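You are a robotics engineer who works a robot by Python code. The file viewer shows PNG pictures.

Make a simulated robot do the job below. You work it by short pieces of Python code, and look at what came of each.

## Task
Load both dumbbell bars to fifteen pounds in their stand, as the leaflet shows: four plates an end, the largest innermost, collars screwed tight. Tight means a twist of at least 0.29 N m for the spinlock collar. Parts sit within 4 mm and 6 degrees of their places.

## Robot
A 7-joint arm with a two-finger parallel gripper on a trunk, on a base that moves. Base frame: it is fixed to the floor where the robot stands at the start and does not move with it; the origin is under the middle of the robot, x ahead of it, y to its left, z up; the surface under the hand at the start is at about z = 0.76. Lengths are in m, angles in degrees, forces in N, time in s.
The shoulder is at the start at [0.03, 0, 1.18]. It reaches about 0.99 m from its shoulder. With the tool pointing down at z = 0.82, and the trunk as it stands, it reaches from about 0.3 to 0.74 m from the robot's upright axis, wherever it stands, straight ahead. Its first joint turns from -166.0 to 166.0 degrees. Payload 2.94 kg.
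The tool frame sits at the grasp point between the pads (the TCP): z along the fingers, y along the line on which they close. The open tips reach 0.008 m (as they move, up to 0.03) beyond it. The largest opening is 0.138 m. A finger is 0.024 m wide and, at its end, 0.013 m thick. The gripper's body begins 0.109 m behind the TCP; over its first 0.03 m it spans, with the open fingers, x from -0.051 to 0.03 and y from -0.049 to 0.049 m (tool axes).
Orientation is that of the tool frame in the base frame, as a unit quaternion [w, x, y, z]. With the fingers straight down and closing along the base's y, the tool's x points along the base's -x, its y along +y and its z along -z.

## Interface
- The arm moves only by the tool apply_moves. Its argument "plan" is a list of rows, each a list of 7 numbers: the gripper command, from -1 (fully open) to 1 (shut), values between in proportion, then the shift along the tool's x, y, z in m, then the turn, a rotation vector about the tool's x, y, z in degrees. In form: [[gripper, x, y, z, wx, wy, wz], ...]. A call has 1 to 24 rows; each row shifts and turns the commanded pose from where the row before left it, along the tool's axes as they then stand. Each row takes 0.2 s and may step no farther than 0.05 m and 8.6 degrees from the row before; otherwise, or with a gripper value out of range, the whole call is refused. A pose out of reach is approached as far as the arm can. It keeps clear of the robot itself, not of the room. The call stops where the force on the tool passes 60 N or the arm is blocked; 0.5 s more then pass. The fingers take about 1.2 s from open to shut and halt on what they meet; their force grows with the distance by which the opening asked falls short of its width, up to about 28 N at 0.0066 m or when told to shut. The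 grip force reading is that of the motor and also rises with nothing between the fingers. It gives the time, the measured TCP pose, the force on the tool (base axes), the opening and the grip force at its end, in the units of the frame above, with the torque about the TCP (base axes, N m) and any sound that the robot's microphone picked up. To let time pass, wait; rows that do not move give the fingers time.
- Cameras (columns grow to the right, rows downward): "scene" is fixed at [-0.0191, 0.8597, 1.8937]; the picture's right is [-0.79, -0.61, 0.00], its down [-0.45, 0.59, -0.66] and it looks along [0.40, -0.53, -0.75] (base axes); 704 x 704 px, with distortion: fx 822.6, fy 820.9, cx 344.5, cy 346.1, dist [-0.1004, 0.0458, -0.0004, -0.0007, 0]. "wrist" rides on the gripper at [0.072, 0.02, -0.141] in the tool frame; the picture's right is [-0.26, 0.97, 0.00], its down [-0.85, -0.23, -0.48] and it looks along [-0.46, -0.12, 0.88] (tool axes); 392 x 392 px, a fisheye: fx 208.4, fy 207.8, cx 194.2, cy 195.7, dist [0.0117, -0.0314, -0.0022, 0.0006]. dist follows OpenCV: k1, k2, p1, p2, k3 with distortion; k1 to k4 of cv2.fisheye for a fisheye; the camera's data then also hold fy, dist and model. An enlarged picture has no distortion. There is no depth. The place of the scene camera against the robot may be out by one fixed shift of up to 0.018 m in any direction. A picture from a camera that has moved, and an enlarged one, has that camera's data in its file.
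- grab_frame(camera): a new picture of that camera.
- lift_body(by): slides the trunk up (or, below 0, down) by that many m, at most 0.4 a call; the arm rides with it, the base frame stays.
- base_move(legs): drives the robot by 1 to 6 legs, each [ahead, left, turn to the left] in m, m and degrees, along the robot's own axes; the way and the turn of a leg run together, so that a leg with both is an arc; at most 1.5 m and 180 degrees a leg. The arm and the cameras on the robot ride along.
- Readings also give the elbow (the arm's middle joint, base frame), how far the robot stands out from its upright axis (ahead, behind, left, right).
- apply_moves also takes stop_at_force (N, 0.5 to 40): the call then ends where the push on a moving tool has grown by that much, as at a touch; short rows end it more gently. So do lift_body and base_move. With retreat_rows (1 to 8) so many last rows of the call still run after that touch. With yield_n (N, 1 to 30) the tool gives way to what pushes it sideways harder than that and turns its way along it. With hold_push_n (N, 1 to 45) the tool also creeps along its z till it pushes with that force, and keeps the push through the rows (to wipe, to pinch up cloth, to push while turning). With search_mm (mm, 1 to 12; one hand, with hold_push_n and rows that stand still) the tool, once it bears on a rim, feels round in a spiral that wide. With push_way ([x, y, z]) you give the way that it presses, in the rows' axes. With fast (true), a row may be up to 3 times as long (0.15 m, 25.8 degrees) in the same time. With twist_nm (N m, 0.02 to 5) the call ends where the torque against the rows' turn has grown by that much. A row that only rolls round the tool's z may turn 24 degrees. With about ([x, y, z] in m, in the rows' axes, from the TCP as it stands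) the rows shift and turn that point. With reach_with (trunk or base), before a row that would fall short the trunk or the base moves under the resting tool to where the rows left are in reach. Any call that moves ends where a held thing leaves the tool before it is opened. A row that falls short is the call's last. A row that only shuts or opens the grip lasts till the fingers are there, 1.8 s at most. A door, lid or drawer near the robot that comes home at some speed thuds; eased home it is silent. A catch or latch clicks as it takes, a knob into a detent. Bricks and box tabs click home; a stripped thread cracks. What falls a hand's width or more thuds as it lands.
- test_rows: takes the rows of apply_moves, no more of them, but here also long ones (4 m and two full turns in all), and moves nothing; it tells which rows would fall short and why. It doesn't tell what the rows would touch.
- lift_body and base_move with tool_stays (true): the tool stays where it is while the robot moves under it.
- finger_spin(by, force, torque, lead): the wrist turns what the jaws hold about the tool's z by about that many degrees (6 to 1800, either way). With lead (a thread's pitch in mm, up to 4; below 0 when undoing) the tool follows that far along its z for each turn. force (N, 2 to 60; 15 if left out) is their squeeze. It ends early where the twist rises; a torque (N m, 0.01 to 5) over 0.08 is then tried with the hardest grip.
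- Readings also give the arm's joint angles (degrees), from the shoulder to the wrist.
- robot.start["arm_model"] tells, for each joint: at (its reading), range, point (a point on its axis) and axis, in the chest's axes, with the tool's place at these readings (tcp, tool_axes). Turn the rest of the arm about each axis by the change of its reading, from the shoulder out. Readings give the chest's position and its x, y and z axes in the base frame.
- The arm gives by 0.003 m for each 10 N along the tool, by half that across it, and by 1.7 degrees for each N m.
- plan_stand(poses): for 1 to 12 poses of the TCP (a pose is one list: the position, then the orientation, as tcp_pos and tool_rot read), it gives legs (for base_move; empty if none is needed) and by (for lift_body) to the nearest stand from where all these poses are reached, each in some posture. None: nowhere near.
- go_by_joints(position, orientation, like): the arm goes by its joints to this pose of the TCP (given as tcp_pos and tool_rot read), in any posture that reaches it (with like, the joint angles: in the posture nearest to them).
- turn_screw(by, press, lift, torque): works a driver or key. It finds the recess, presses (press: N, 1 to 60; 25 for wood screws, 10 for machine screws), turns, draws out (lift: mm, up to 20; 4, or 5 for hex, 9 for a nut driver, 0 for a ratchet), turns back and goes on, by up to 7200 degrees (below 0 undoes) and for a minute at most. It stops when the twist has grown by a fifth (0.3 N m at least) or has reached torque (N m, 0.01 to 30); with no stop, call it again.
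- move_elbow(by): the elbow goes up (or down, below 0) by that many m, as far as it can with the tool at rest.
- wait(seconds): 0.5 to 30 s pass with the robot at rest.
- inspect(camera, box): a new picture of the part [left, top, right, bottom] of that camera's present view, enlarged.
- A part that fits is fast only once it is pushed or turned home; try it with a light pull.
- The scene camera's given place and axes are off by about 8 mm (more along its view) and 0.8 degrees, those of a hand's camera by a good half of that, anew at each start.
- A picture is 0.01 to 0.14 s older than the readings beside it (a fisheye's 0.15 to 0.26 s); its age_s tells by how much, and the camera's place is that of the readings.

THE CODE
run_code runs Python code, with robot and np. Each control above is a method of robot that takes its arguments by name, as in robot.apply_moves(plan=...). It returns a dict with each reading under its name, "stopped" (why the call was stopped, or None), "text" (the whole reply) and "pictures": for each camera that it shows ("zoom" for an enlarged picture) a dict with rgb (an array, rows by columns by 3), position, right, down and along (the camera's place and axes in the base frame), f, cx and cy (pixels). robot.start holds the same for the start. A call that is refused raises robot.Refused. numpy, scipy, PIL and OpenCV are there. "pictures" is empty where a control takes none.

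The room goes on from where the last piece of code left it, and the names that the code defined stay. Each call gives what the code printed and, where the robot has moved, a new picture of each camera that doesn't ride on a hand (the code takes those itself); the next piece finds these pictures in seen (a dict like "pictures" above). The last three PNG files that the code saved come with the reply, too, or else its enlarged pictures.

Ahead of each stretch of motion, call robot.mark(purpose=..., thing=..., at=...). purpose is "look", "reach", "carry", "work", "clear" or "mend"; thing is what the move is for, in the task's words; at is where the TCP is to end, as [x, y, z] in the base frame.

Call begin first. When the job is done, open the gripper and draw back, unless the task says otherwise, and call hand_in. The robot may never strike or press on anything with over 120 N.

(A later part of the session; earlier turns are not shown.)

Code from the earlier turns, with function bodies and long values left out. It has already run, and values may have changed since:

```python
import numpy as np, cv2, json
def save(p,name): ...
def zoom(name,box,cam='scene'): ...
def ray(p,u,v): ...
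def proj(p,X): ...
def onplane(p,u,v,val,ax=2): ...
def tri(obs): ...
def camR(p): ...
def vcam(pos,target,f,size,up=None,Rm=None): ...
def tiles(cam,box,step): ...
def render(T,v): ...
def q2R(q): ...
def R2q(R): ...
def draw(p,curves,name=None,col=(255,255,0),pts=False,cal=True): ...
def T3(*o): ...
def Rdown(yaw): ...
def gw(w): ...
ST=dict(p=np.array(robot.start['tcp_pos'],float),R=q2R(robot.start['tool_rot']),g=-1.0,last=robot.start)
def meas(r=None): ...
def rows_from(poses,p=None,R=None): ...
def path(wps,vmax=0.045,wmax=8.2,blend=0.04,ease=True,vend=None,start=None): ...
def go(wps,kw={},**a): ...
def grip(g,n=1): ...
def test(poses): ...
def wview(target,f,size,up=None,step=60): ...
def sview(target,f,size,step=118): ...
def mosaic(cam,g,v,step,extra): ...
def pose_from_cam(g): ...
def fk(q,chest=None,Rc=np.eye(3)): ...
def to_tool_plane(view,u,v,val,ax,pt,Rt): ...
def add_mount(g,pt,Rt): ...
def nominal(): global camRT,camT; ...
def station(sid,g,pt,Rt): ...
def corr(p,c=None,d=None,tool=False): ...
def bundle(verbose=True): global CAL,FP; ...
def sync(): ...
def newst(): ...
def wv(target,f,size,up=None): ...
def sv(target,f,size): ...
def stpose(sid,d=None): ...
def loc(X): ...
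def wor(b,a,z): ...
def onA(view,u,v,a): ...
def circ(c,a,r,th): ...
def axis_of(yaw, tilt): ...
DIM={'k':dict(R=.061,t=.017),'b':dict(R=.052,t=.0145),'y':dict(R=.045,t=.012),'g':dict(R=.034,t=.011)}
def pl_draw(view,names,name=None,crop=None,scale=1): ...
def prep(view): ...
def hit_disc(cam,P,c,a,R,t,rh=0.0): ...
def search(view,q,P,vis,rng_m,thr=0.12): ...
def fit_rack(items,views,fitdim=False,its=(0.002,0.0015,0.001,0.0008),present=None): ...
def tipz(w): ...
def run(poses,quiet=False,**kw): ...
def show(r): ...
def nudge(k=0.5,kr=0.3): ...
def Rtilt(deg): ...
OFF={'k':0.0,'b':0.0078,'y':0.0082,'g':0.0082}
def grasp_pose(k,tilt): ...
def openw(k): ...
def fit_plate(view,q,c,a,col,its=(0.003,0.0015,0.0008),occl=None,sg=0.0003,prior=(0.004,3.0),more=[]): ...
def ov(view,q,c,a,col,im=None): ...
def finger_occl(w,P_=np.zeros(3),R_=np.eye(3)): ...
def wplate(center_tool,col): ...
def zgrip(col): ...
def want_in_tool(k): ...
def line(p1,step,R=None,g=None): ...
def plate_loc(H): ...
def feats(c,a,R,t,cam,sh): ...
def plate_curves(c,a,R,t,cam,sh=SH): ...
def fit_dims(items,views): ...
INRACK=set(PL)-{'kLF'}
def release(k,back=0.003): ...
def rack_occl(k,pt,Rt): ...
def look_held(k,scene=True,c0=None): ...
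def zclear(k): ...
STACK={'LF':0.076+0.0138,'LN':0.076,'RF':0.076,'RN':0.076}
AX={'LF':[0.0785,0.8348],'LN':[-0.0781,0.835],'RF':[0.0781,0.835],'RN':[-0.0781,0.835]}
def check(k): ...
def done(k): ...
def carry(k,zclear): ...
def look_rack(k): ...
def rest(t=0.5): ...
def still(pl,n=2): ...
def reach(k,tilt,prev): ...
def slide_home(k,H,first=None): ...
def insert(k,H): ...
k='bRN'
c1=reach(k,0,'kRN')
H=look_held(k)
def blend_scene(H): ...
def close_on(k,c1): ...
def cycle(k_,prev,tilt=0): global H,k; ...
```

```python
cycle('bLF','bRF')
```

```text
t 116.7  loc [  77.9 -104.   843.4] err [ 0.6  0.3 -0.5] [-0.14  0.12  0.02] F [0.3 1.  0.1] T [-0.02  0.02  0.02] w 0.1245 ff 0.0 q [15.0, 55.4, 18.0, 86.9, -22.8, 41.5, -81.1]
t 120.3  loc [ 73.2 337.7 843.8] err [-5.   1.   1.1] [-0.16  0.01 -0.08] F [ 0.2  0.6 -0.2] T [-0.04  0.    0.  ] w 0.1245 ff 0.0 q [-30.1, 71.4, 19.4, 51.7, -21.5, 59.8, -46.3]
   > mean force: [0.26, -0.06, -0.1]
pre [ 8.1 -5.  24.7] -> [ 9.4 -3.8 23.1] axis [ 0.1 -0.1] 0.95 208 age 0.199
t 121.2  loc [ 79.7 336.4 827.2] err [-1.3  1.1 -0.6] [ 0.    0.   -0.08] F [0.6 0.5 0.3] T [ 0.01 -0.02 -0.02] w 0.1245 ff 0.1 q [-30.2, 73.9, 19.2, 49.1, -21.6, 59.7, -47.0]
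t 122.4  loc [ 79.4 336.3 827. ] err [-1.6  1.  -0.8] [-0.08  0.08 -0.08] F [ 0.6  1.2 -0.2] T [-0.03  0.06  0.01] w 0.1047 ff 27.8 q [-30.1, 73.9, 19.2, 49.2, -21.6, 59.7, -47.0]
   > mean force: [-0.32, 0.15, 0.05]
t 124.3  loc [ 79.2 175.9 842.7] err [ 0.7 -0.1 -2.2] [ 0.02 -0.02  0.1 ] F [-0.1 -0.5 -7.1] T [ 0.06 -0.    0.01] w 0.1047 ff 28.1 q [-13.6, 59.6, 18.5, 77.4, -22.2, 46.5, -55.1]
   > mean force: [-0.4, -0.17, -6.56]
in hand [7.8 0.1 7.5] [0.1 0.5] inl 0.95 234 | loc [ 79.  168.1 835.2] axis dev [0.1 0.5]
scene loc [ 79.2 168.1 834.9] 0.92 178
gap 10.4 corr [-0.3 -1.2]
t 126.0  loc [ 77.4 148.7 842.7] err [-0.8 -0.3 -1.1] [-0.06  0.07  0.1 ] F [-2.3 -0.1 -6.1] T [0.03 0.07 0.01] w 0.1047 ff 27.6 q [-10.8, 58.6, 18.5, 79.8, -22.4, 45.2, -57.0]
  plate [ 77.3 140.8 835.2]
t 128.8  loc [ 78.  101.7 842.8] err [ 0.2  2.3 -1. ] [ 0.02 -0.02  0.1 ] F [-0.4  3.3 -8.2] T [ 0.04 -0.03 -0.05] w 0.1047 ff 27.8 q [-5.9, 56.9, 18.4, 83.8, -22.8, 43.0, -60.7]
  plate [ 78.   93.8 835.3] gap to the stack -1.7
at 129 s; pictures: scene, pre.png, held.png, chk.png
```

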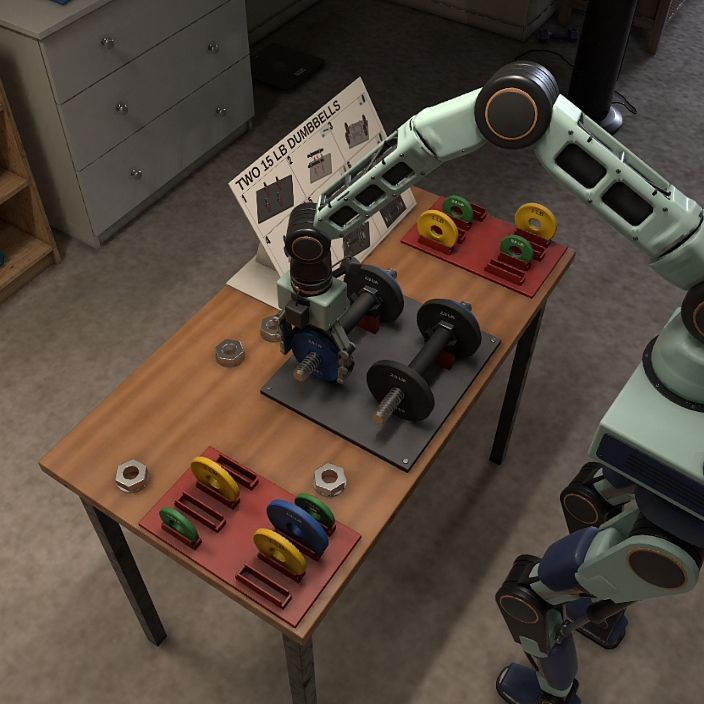

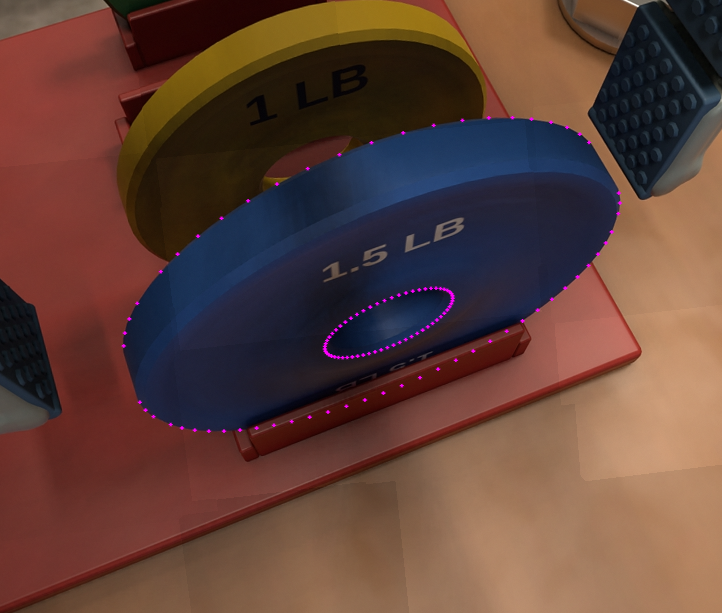

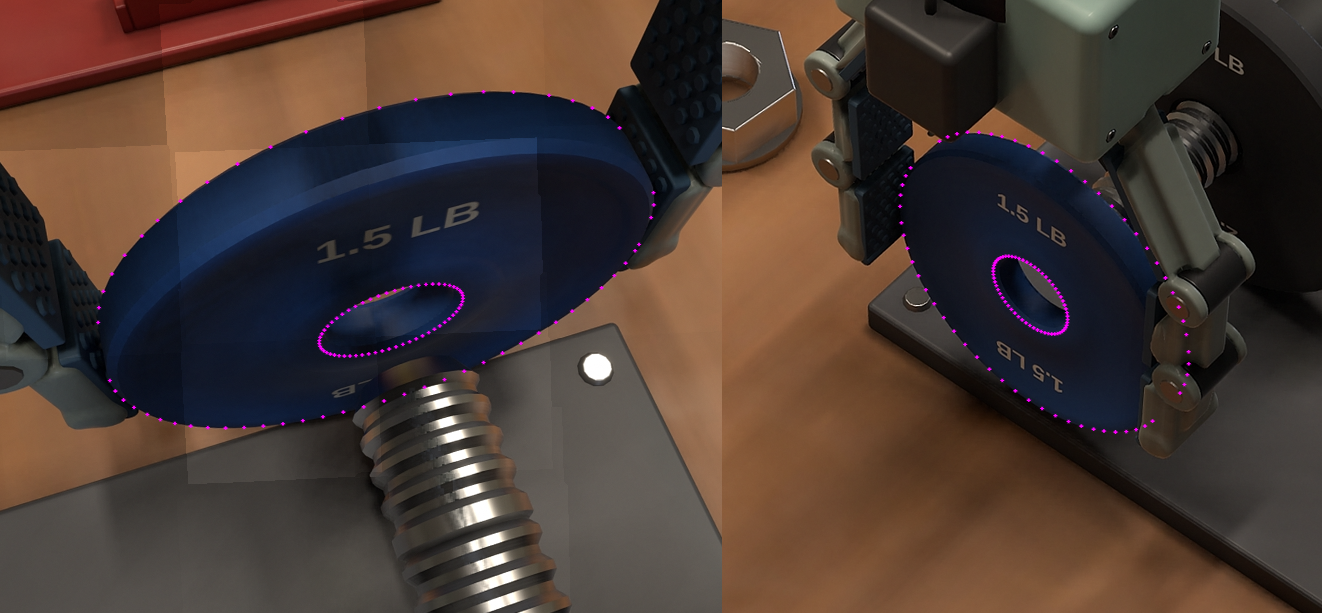

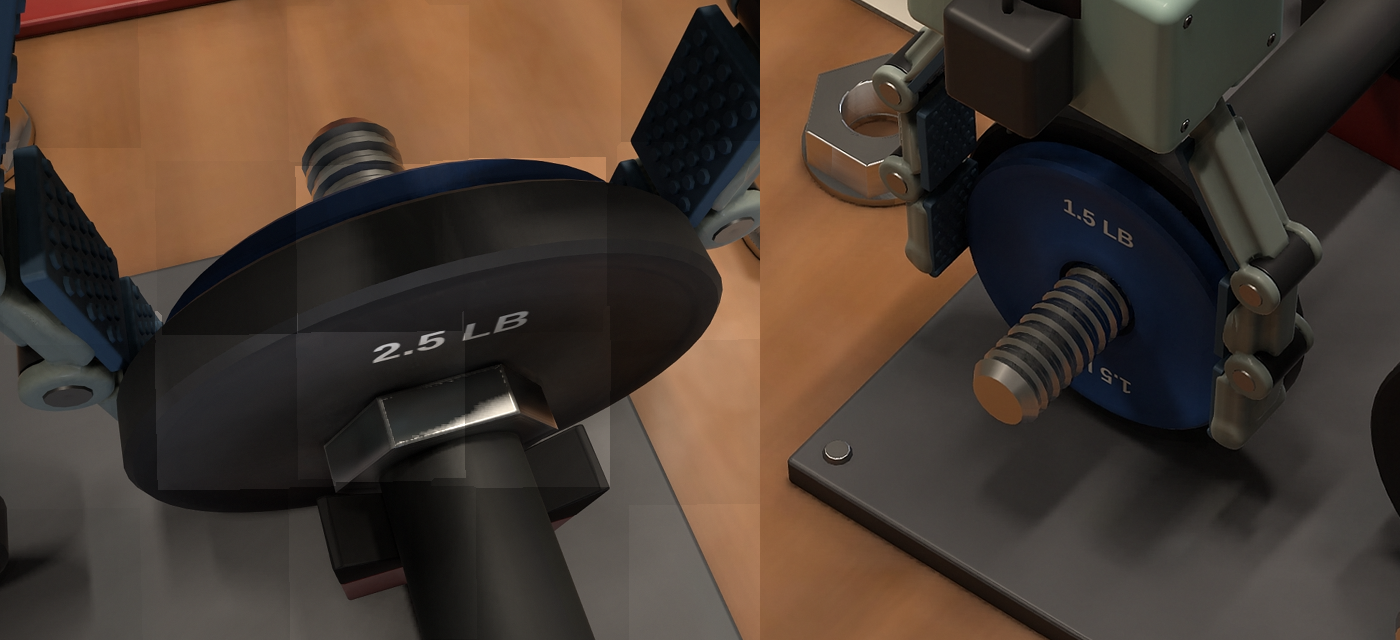

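```python
def openw(k): return min(0.138,2*DIM[k[0]]['R']+0.022)
STACK['LF']-=0.001
cycle('bLN','bLF')
```

```text
t 130.0  loc [ 78.5 101.6 844.2] err [ 0.7 -0.1  0.4] [ 0.02 -0.02  0.1 ] F [ 0.6 -0.5  0.4] T [ 0.02  0.02 -0.03] w 0.1283 ff 0.0 q [-5.9, 57.0, 18.5, 83.4, -22.8, 43.3, -60.8]
t 132.6  loc [-77.8 380.2 843.7] err [ 0.2 -0.6  1. ] [-0.16  0.17  0.08] F [-0.6 -1.  -0.4] T [-0.01 -0.03  0.  ] w 0.1283 ff 0.1 q [-38.7, 57.4, 18.0, 82.2, -22.0, 43.9, -29.2]
   > mean force: [-0.21, 0.33, -0.57]
pre [ 6.5  0.3 24.5] -> [ 7.5  0.6 24.1] axis [-0.   0.1] 0.97 205 age 0.219
t 133.5  loc [-77.3 383.2 826.2] err [ 1.1  2.4 -1. ] [-0.08  0.08  0.08] F [ 0.7  0.1 -0.2] T [0.02 0.01 0.01] w 0.1283 ff 0.1 q [-39.2, 59.5, 17.5, 81.2, -22.4, 42.7, -28.9]
t 134.6  loc [-77.4 383.1 826.3] err [ 1.   2.3 -0.9] [0.01 0.16 0.08] F [-1.1 -0.  -1.3] T [-0.05 -0.02 -0.01] w 0.1047 ff 27.3 q [-39.2, 59.5, 17.6, 81.2, -22.3, 42.9, -29.0]
   > mean force: [0.09, -0.16, -0.08]
t 137.1  loc [-77.2 175.2 845.2] err [ 0.8 -0.7  0.3] [0.08 0.05 0.07] F [ 0.7 -0.4 -5.5] T [0.03 0.03 0.02] w 0.1047 ff 27.1 q [-18.7, 44.4, 16.0, 111.6, -24.4, 27.4, -41.8]
   > mean force: [0.25, -0.11, -7.05]
in hand [9.5 0.1 7.3] [0. 0.] inl 0.92 234 | loc [-77.4 165.9 837.8] axis dev [-0.   0.1]
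scene loc [-77.  165.9 837.3] 0.95 172
gap 8.1 corr [-0.5 -2.5]
t 138.5  loc [-77.8 152.9 842.8] err [ 0.8 -1.   0.4] [0.09 0.21 0.07] F [ 0.2 -0.5 -7. ] T [ 0.09  0.01 -0.01] w 0.1047 ff 27.4 q [-16.2, 43.7, 15.7, 113.9, -25.1, 25.7, -43.5]
  plate [-77.9 143.4 835.5]
t 142.3 STOP loc [-77.9 105.1 841.3] err [ 0.8  0.  -0.8] [ 0.09  0.21 -0.09] F [-0.2  0.9 -8.1] T [0.12 0.02 0.  ] w 0.1047 ff 27.0 q [-10.1, 42.5, 15.6, 117.5, -26.3, 23.5, -47.9]
   > stopped in row 14: the force on the tool changed by as much as was asked; the commanded pose now lies on the row's line, as far along as the tool got
  plate [-78.   95.6 834. ] gap to the stack 0.1
at 142 s; pictures: scene, pre.png, held.png, chk.png
```

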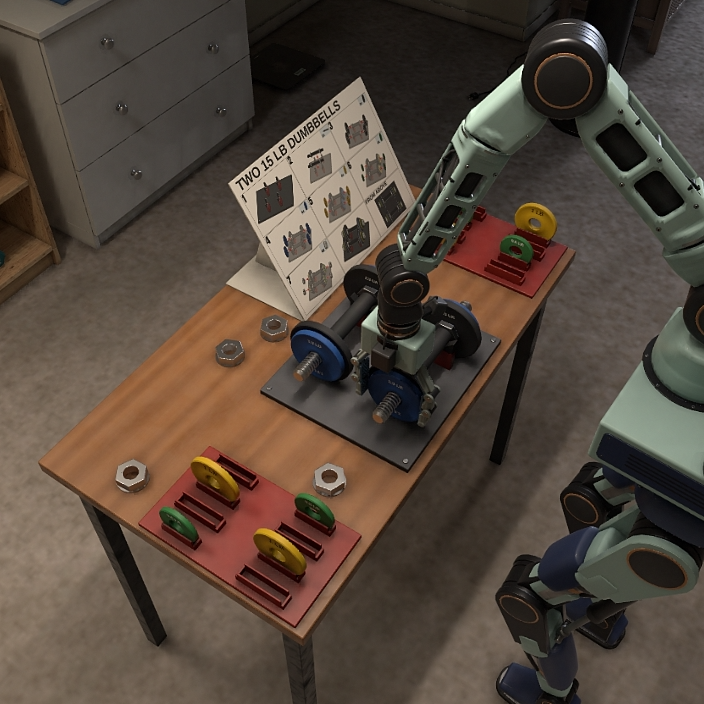

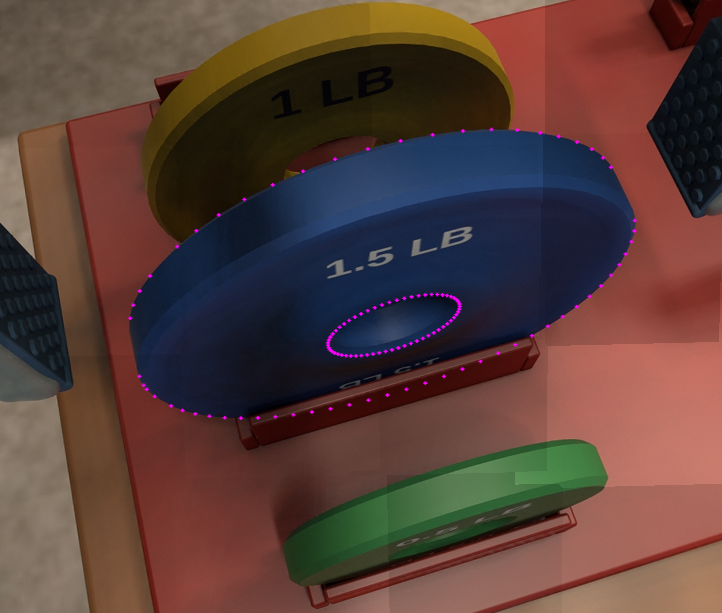

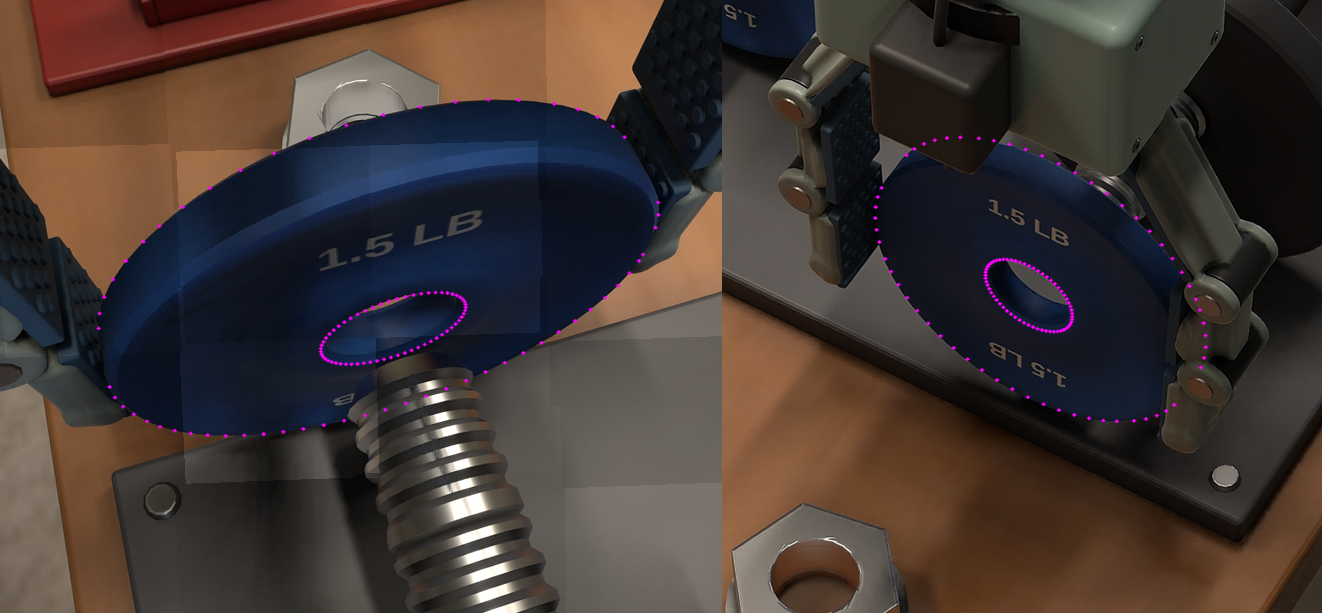

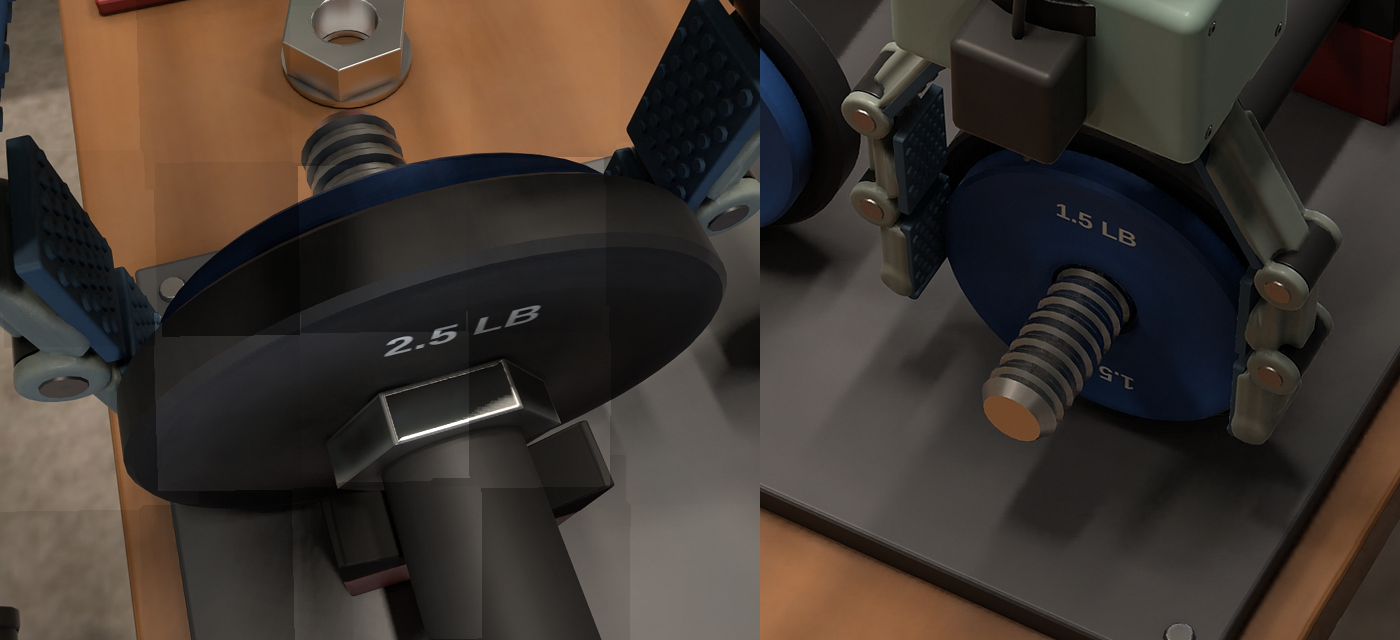

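```python
OFF.update(y=0.0069,g=0.0072)
def close_on(k,c1):
    pt,Rt=meas();cw=pt+Rt@c1;err=pt-ST['p'];side=1 if k[1]=='L' else -1
    d=ST['R']@(c1-want_in_tool(k))+0.3*err
    go([(ST['p']+d,ST['R'],ST['g'])],vmax=0.012)
    pt,Rt=meas();dx=(Rt.T@(cw-pt)-want_in_tool(k))[0]
    if side*dx>0.0022 or side*dx<-0.003:
        print('  trim',dx);run([(ST['p']+ST['R']@[dx*0.8,0,0],ST['R'],ST['g'])])
    r=grip(1.0)
    assert abs(r['grip_width']-2*DIM[k[0]]['R'])<0.005,'grip'
    INRACK.discard(k)
cycle('yLN','bLN')
```

```text
t 143.6  loc [-78.9 104.7 841.1] err [-0.2 -1.4 -1. ] [-0.09 -0.11 -0.09] F [-0.2  0.  -1. ] T [0.03 0.01 0.  ] w 0.1282 ff 0.1 q [-10.9, 42.4, 14.9, 117.7, -26.6, 23.1, -47.2]
t 146.0  loc [-78.6 423.2 836.9] err [-0.6 -1.4 -2. ] [-0.09 -0.24 -0.08] F [0.8 0.4 0.1] T [ 0.02 -0.01  0.01] w 0.1122 ff 0.1 q [-42.6, 62.1, 18.1, 73.1, -22.0, 48.1, -27.6]
   > mean force: [0.12, 0.22, -0.05]
pre [ 5.4 -0.5 25.5] -> [ 6.5 -0.6 25.9] axis [0.1 0.1] 0.95 200 age 0.226
t 147.1  loc [-78.4 421.5 824.8] err [-0.7 -3.5 -0.2] [-0.09 -0.24 -0.16] F [-0.7  0.1  0. ] T [0.01 0.01 0.  ] w 0.1122 ff 0.0 q [-42.8, 63.4, 17.8, 72.8, -22.2, 47.0, -27.4]
t 148.2  loc [-78.  421.7 824.9] err [-0.4 -3.3 -0.1] [ 0.15 -0.33 -0.24] F [-0.3  1.1  0.3] T [-0.02 -0.04 -0.01] w 0.0887 ff 27.7 q [-42.8, 63.4, 17.8, 72.8, -22.3, 46.9, -27.4]
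   > mean force: [-0.16, 0.01, -0.11]
t 151.3  loc [-79.4 174.4 848.2] err [-1.3 -0.9 -0.8] [-0.11 -0.01 -0.11] F [-0.1  0.4 -3.5] T [ 0.01 -0.01 -0.03] w 0.0887 ff 27.9 q [-19.0, 43.8, 15.9, 112.0, -24.5, 27.5, -41.2]
   > mean force: [0.19, -0.15, -4.69]
in hand [ 5.9  0.  12.7] [-0.1 -0.1] inl 0.95 226 | loc [-79.5 168.5 835.6] axis dev [ 0.  -0.1]
scene loc [-77.6 168.5 833.3] 0.95 173
gap 11.2 corr [0.1 0. ]
t 152.8  loc [-77.1 148.5 848.6] err [ 0.8  0.2 -0.4] [-0.11  0.15 -0.11] F [-2.8 -0.4 -5.9] T [0.02 0.05 0.01] w 0.0887 ff 27.6 q [-15.5, 43.0, 16.0, 114.1, -25.0, 26.4, -43.8]
  plate [-77.2 142.6 835.9]
t 155.7 STOP loc [-79.6 112.2 848.5] err [-0.6  0.   0.2] [-0.03  0.07 -0.03] F [ 0.2  1.3 -5.3] T [0.1  0.04 0.02] w 0.0887 ff 28.0 q [-11.1, 41.7, 15.8, 117.2, -26.0, 24.4, -47.0]
   > stopped in row 11: the force on the tool changed by as much as was asked; the commanded pose now lies on the row's line, as far along as the tool got
  plate [-79.6 106.4 835.8] gap to the stack -0.3
at 156 s; pictures: scene, pre.png, held.png, chk.png
```

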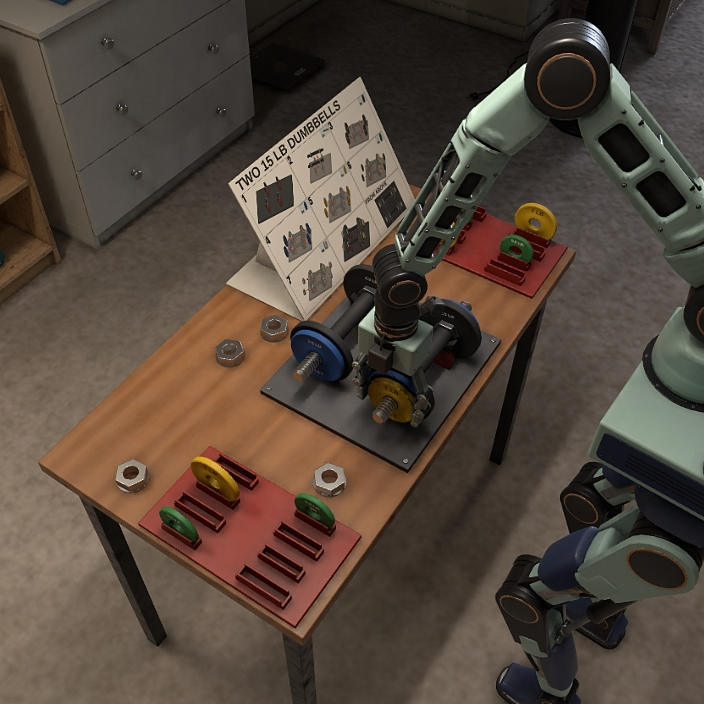

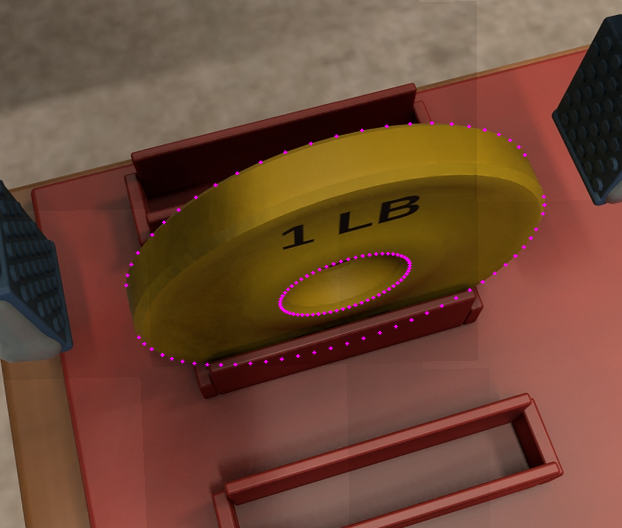

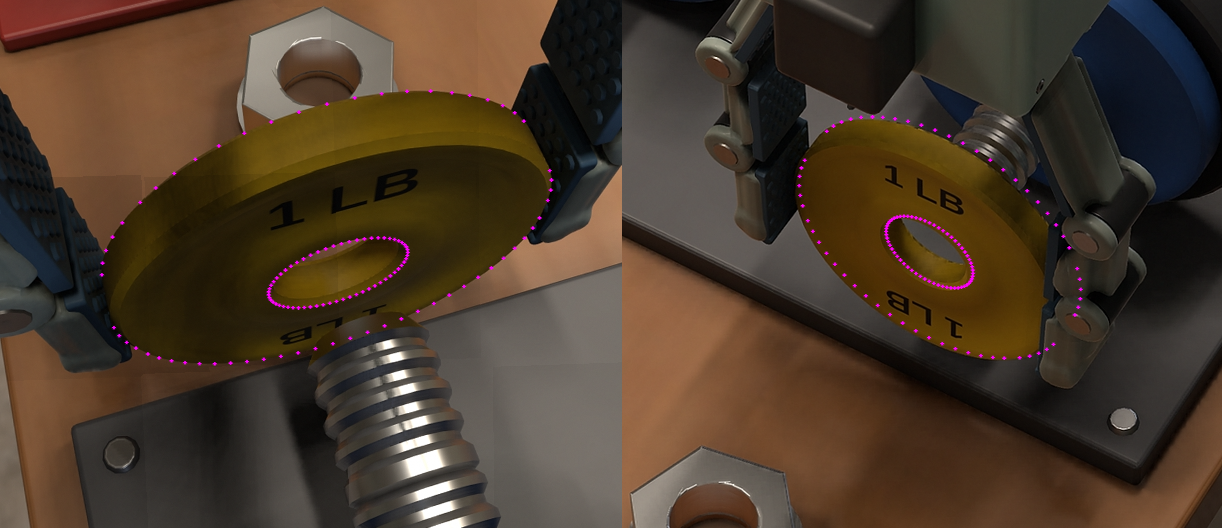

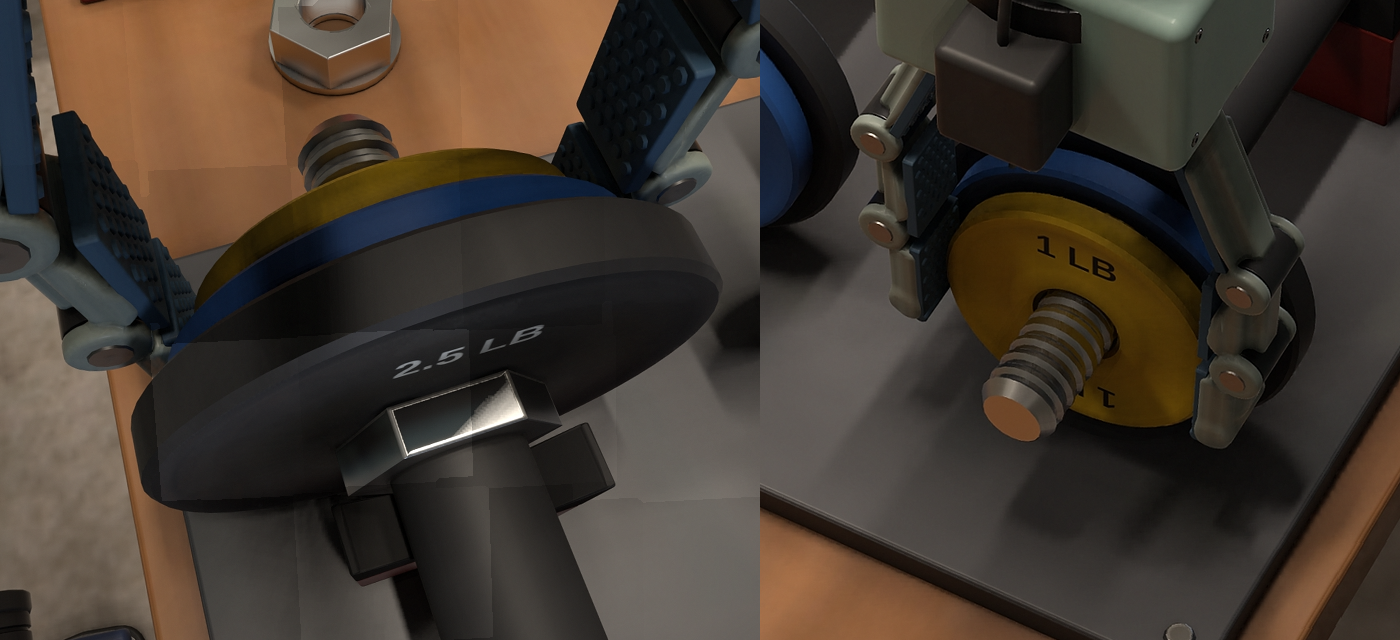

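```python
cycle('yLF','yLN')
```

```text
t 156.7  loc [-79.4 112.3 848.6] err [-0.4 -0.9  0.3] [-0.03  0.07 -0.03] F [ 0.5 -0.1  0.1] T [0.01 0.01 0.02] w 0.1116 ff 0.2 q [-11.2, 41.8, 15.8, 117.1, -26.0, 24.5, -47.0]
t 159.2  loc [ 76.  378.2 839.2] err [-2.2 -2.3  0.3] [ 0.    0.   -0.08] F [ 0.1 -0.1 -0.1] T [ 0.01 -0.02 -0.02] w 0.1116 ff 0.0 q [-34.8, 78.1, 19.7, 37.7, -21.2, 66.4, -46.2]
   > mean force: [-0.1, 0.1, -0.49]
pre [ 4.8 -2.1 27.8] -> [ 6.3 -2.9 27.5] axis [-0.   0.3] 0.93 193 age 0.231
t 160.1  loc [ 79.2 380.3 823.3] err [-0.9 -0.7 -0.5] [-0.08  0.08 -0.08] F [-1.1  0.3 -0.9] T [-0.   -0.04  0.  ] w 0.1116 ff 0.0 q [-35.3, 81.4, 19.7, 33.4, -21.1, 67.3, -47.1]
t 161.2  loc [ 79.5 380.8 823.4] err [-0.7 -0.2 -0.4] [-0.07  0.25 -0.08] F [-0.7 -0.5  1.1] T [-0.03 -0.03 -0.06] w 0.0887 ff 27.9 q [-35.4, 81.8, 19.7, 32.5, -21.1, 67.8, -47.3]
   > mean force: [-0.37, -0.28, -0.07]
t 163.4  loc [ 77.6 173.3 846.8] err [-0.9 -2.  -2.2] [ 0.03  0.27 -0.06] F [ 0.4 -0.3 -3.9] T [-0.   -0.01 -0.06] w 0.0887 ff 27.3 q [-13.3, 59.1, 18.6, 77.6, -21.9, 47.0, -55.6]
   > mean force: [-0.03, -0.41, -4.33]
in hand [ 6.6  0.  11.6] [ 0.1 -0.1] inl 0.98 233 | loc [ 77.5 166.9 835.3] axis dev [ 0.1 -0.1]
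scene loc [ 78.8 166.9 835.2] 0.96 169
gap 9.5 corr [ 0.2 -1.3]
t 164.8  loc [ 77.5 152.6 848.2] err [-1.1 -0.7  0.6] [ 0.03  0.27 -0.06] F [ 0.2 -0.3 -6.7] T [0.06 0.03 0.  ] w 0.0887 ff 27.1 q [-11.1, 58.3, 18.6, 79.5, -22.0, 46.0, -57.1]
  plate [ 77.4 145.9 836.6]
t 167.5  loc [ 78.2 111.6 846.5] err [-0.8  3.3  0.1] [ 0.1   0.19 -0.06] F [-2.7  4.5 -2.6] T [ 0.03  0.04 -0.02] w 0.0887 ff 27.6 q [-6.8, 57.1, 18.6, 82.6, -22.3, 44.2, -60.5]
  plate [ 78.2 105.  834.9] gap to the stack -0.7
at 168 s; pictures: scene, pre.png, held.png, chk.png
```

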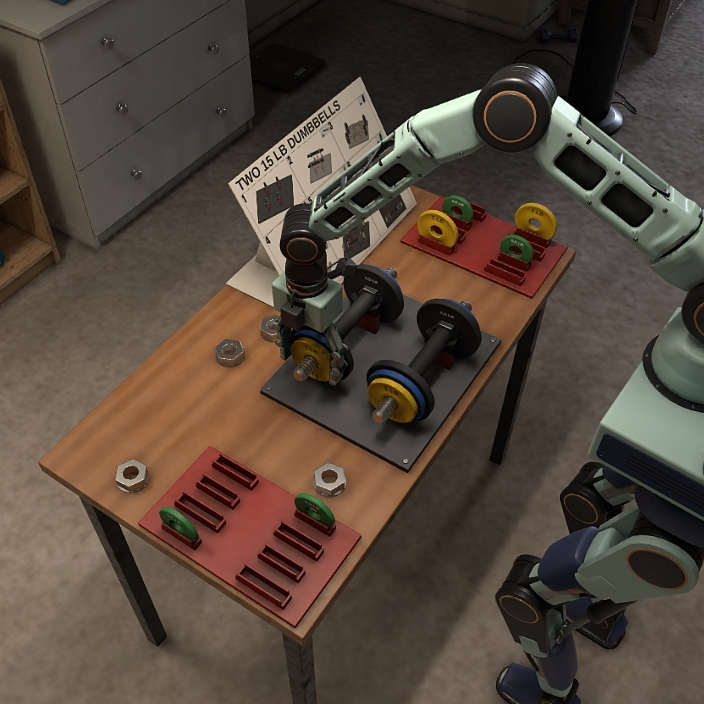

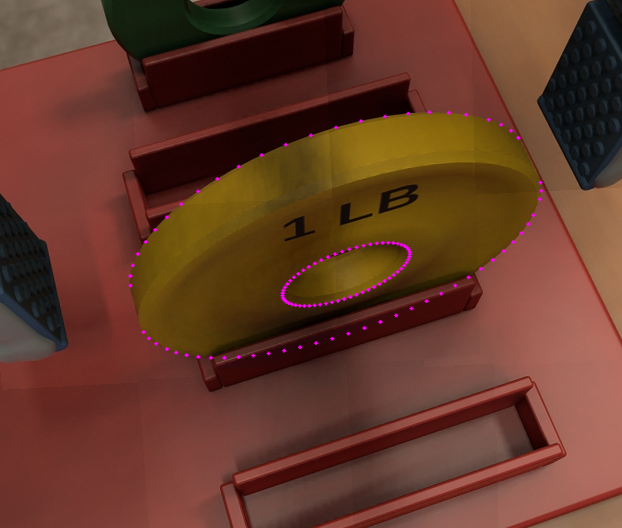

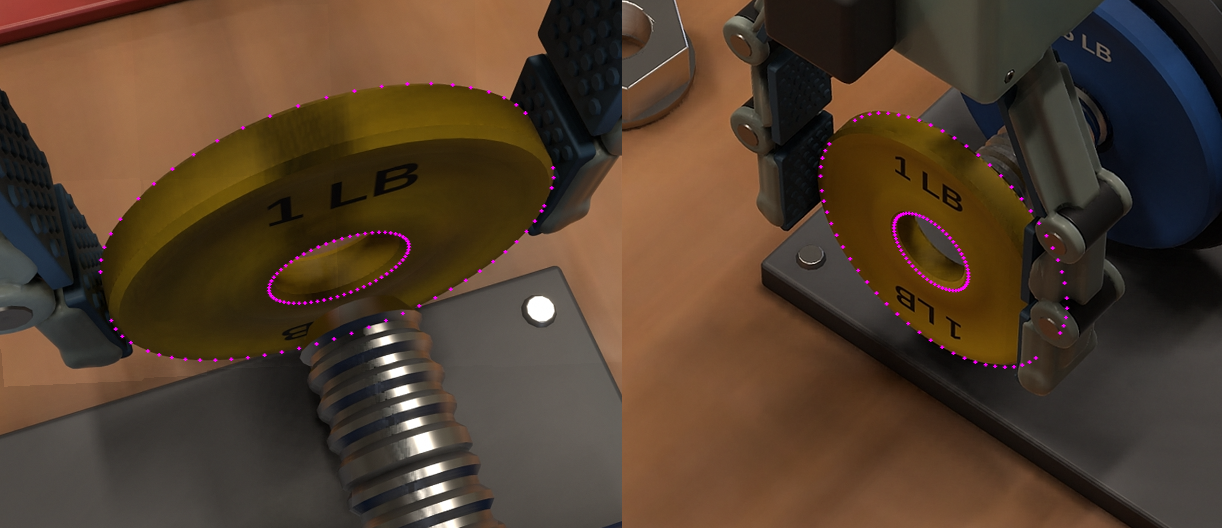

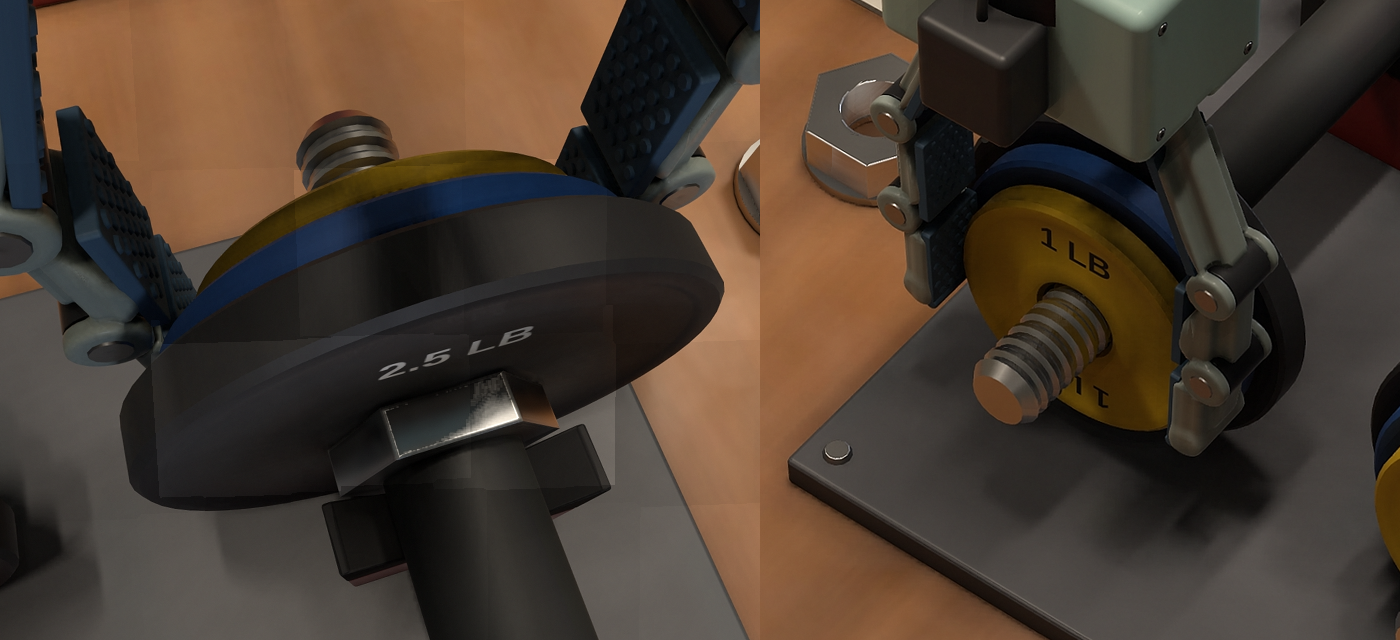

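```python
assert k=='yLF' and abs(abs(plate_loc(H)[1])-DIM['y']['t']/2-STACK['LF'])<0.003
cycle('yRF','yLF')
```

```text
t 169.5  loc [ 80.3 113.2 847.4] err [1.2 1.6 1. ] [ 0.18  0.11 -0.06] F [ 0.4 -0.1  0.5] T [-0.03  0.03 -0.01] w 0.1122 ff 0.1 q [-6.9, 57.1, 18.6, 82.3, -22.3, 44.4, -60.4]
t 173.3  loc [  80.1 -337.9  838.1] err [ 1.9 -1.5 -0.8] [ 0.08  0.08 -0.08] F [-0.4  0.6  0. ] T [-0.01 -0.01 -0.01] w 0.1122 ff 0.1 q [34.0, 65.9, 18.4, 64.5, -21.2, 52.7, -107.2]
   > mean force: [-0.23, -0.32, -0.62]
pre [-8.2  1.8 26.7] -> [-8.5  1.6 25.6] axis [0.  0.5] 0.97 195 age 0.222
t 174.3  loc [  78.6 -334.3  824.9] err [ 1.5  1.  -0.2] [ 0.08  0.08 -0.08] F [-0.3 -0.2 -0.4] T [ 0.01 -0.    0.  ] w 0.1122 ff 0.1 q [33.8, 66.8, 18.1, 65.0, -21.4, 51.3, -106.8]
t 175.4  loc [  78.7 -334.4  824.9] err [ 1.6  1.  -0.2] [0.01 0.16 0.08] F [-0.5 -0.5  0.1] T [0.03 0.02 0.  ] w 0.0894 ff 28.1 q [33.8, 66.9, 18.1, 64.8, -21.4, 51.5, -106.8]
   > mean force: [-0.11, 0.0, 0.27]
t 177.3  loc [  76.8 -174.6  848.2] err [-1.3  0.6 -0.8] [0.08 0.05 0.07] F [-0.6 -0.9 -4.2] T [-0.02 -0.01  0.03] w 0.0888 ff 27.8 q [21.5, 56.2, 17.4, 83.8, -21.3, 43.4, -89.8]
   > mean force: [-0.29, 0.43, -4.63]
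in hand [-5.9  0.  13.7] [ 0.1 -0.6] inl 0.98 230 | loc [  76.8 -168.7  834.6] axis dev [-0.  -0.5]
scene loc [  77.6 -168.7  834.6] 0.77 196
gap 11.4 corr [0.5 0.1]
t 178.9  loc [  77.7 -147.6  849.3] err [-0.9  0.6  0.2] [-0.08  0.05  0.07] F [ 0.   0.7 -4.4] T [-0.04  0.    0.02] w 0.0888 ff 28.0 q [18.8, 55.4, 17.3, 85.2, -21.3, 42.7, -86.9]
  plate [  77.7 -141.7  835.6]
t 181.9 STOP loc [  78.  -114.4  849.1] err [-0.8  0.   0.3] [0.08 0.05 0.07] F [-0.3 -1.9 -2.8] T [-0.02  0.02 -0.05] w 0.0892 ff 27.8 q [15.5, 54.9, 17.1, 86.6, -21.2, 41.9, -83.4]
   > stopped in row 11: the force on the tool changed by as much as was asked; the commanded pose now lies on the row's line, as far along as the tool got
  plate [  77.9 -108.5  835.4] gap to the stack 1.1
at 182 s; pictures: scene, pre.png, held.png, chk.png
```

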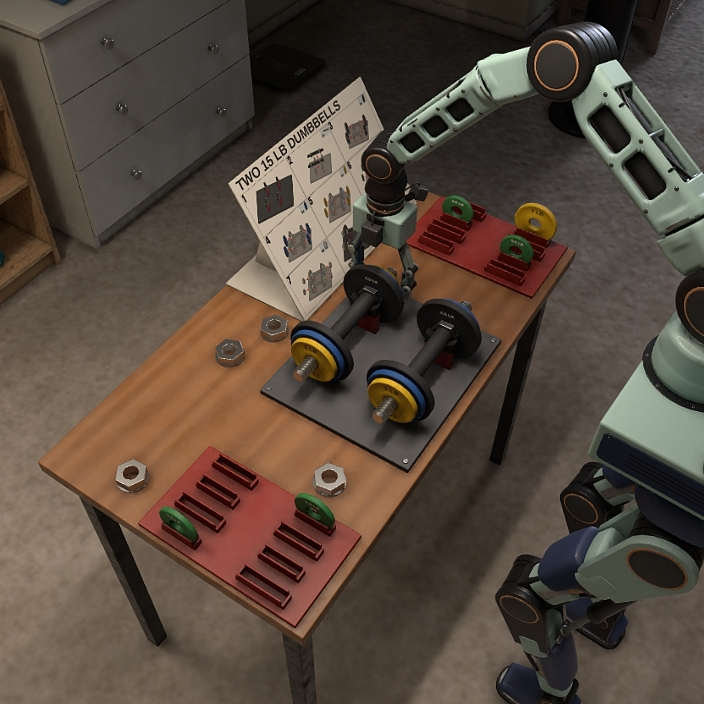

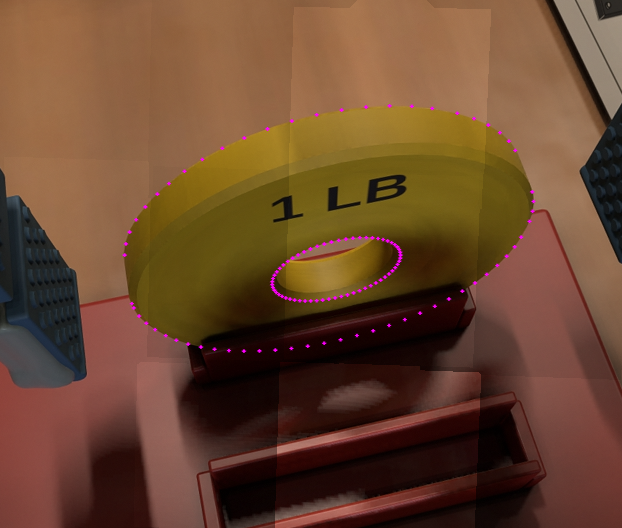

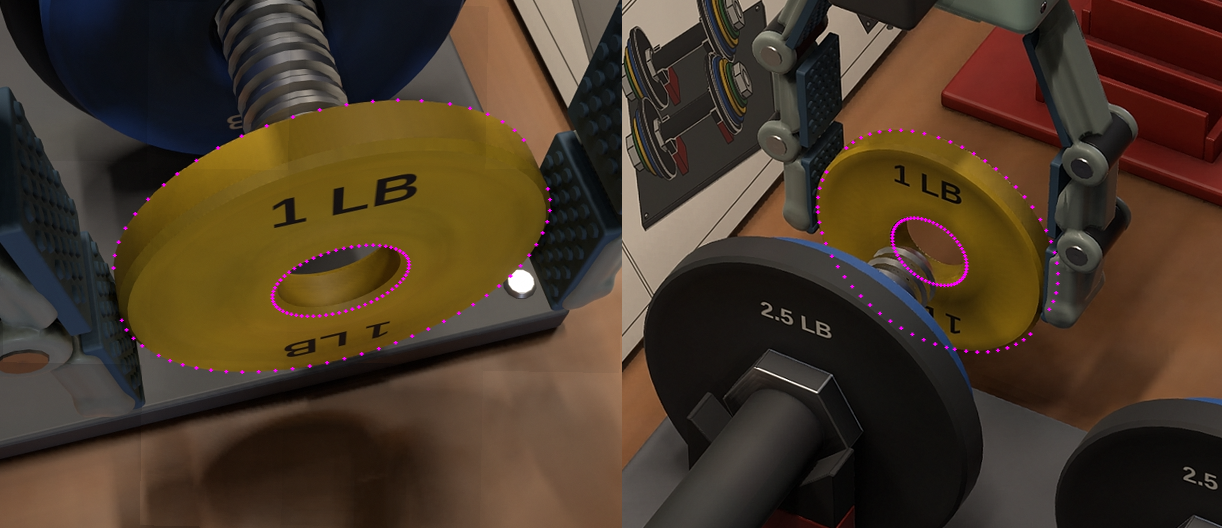

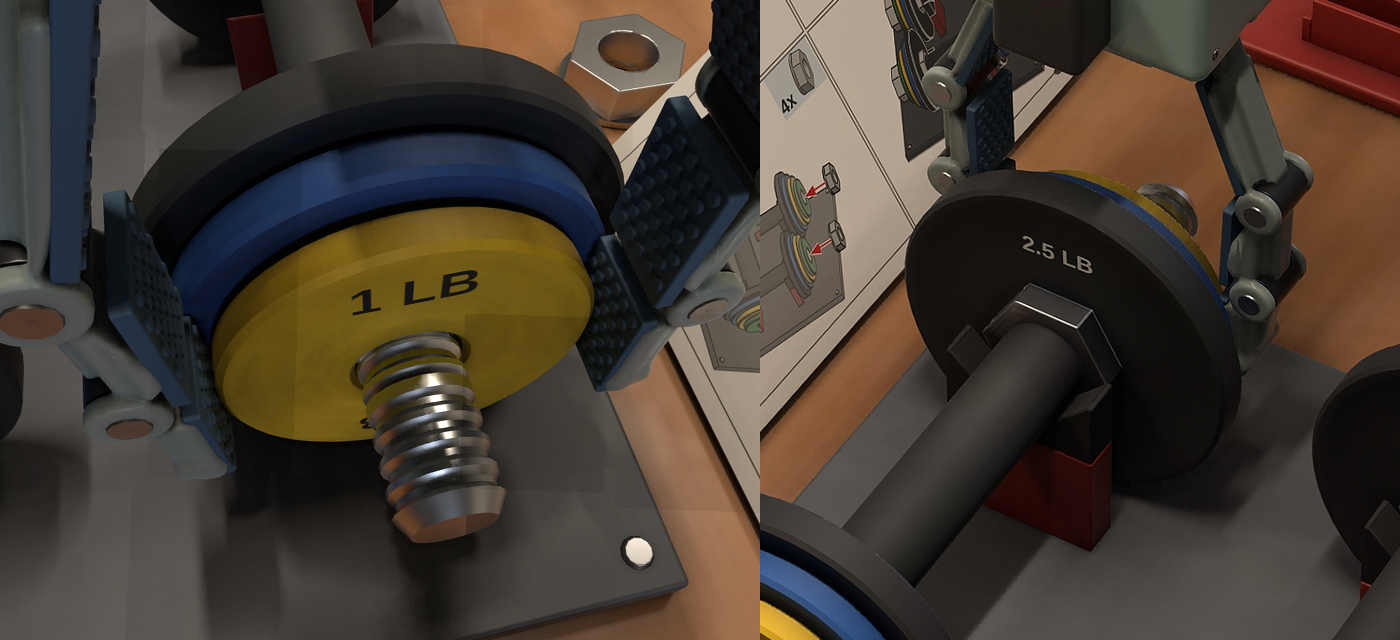

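```python
cycle('yRN','yRF')
```

```text
t 182.9  loc [  78.3 -115.5  848. ] err [-0.5 -0.  -0.8] [0.08 0.05 0.07] F [0.1 0.3 0.2] T [-0.02  0.02  0.  ] w 0.1116 ff 0.1 q [15.6, 55.0, 17.1, 86.4, -21.2, 41.9, -83.5]
t 185.9  loc [ -79.8 -469.1  839.8] err [-1.8 -0.4  0.9] [0.08 0.08 0.08] F [-0.5  0.4  0.4] T [-0.   -0.01  0.01] w 0.1116 ff 0.1 q [54.7, 59.2, 18.2, 79.0, -22.2, 45.4, -123.2]
   > mean force: [0.04, 0.31, -0.33]
pre [-7.2 -1.9 28.6] -> [-7.3 -1.8 28.5] axis [-0.2  0.5] 0.97 199 age 0.21
t 186.7  loc [ -77.  -467.6  824.1] err [-0.4  0.9  1. ] [0.17 0.16 0.08] F [-0.2 -0.7 -0.7] T [-0.04 -0.01  0.04] w 0.1116 ff 0.1 q [54.2, 61.1, 17.8, 78.3, -22.6, 44.3, -122.8]
t 187.9  loc [ -77.1 -468.1  824.5] err [-0.4  0.4  1.4] [0.17 0.16 0.08] F [ 0.5 -0.7  0.7] T [ 0.01 -0.02  0.02] w 0.0887 ff 28.0 q [54.2, 61.1, 17.8, 78.1, -22.6, 44.5, -122.9]
   > mean force: [-0.19, 0.21, 0.24]
t 190.9  loc [ -77.3 -176.6  847.6] err [ 0.8 -1.4 -1.4] [-0.27  0.06 -0.02] F [ 0.5  0.2 -4.5] T [-0.   -0.02 -0.02] w 0.0887 ff 28.0 q [27.7, 41.6, 14.6, 117.4, -24.9, 23.9, -87.8]
   > mean force: [-0.13, 0.53, -4.41]
in hand [-6.   0.1 12.8] [ 0.1 -0.2] inl 0.98 231 | loc [ -77.4 -170.7  834.8] axis dev [ 0.1 -0.4]
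scene loc [ -77.6 -170.7  834.4] 0.78 205
gap 13.4 corr [-0.3 -0.2]
t 192.6  loc [ -78.  -149.6  848.3] err [ 0.4 -1.4 -0.5] [-0.27  0.06 -0.02] F [ 1.1 -0.7 -4.5] T [-0.03  0.01  0.01] w 0.0887 ff 27.7 q [23.8, 40.7, 14.1, 119.2, -24.7, 22.9, -84.1]
  plate [ -78.1 -143.7  835.5]
t 195.5 STOP loc [ -78.  -113.8  845.8] err [ 0.4 -0.  -2.7] [-0.19  0.14 -0.02] F [ 0.7 -1.4 -4.4] T [-0.04 -0.01 -0.02] w 0.0887 ff 27.9 q [18.6, 40.2, 13.5, 120.7, -24.4, 21.7, -79.4]
   > stopped in row 11: the force on the tool changed by as much as was asked; the commanded pose now lies on the row's line, as far along as the tool got
  plate [ -78.1 -107.9  833. ] gap to the stack 0.7
at 195 s; pictures: scene, pre.png, held.png, chk.png
```

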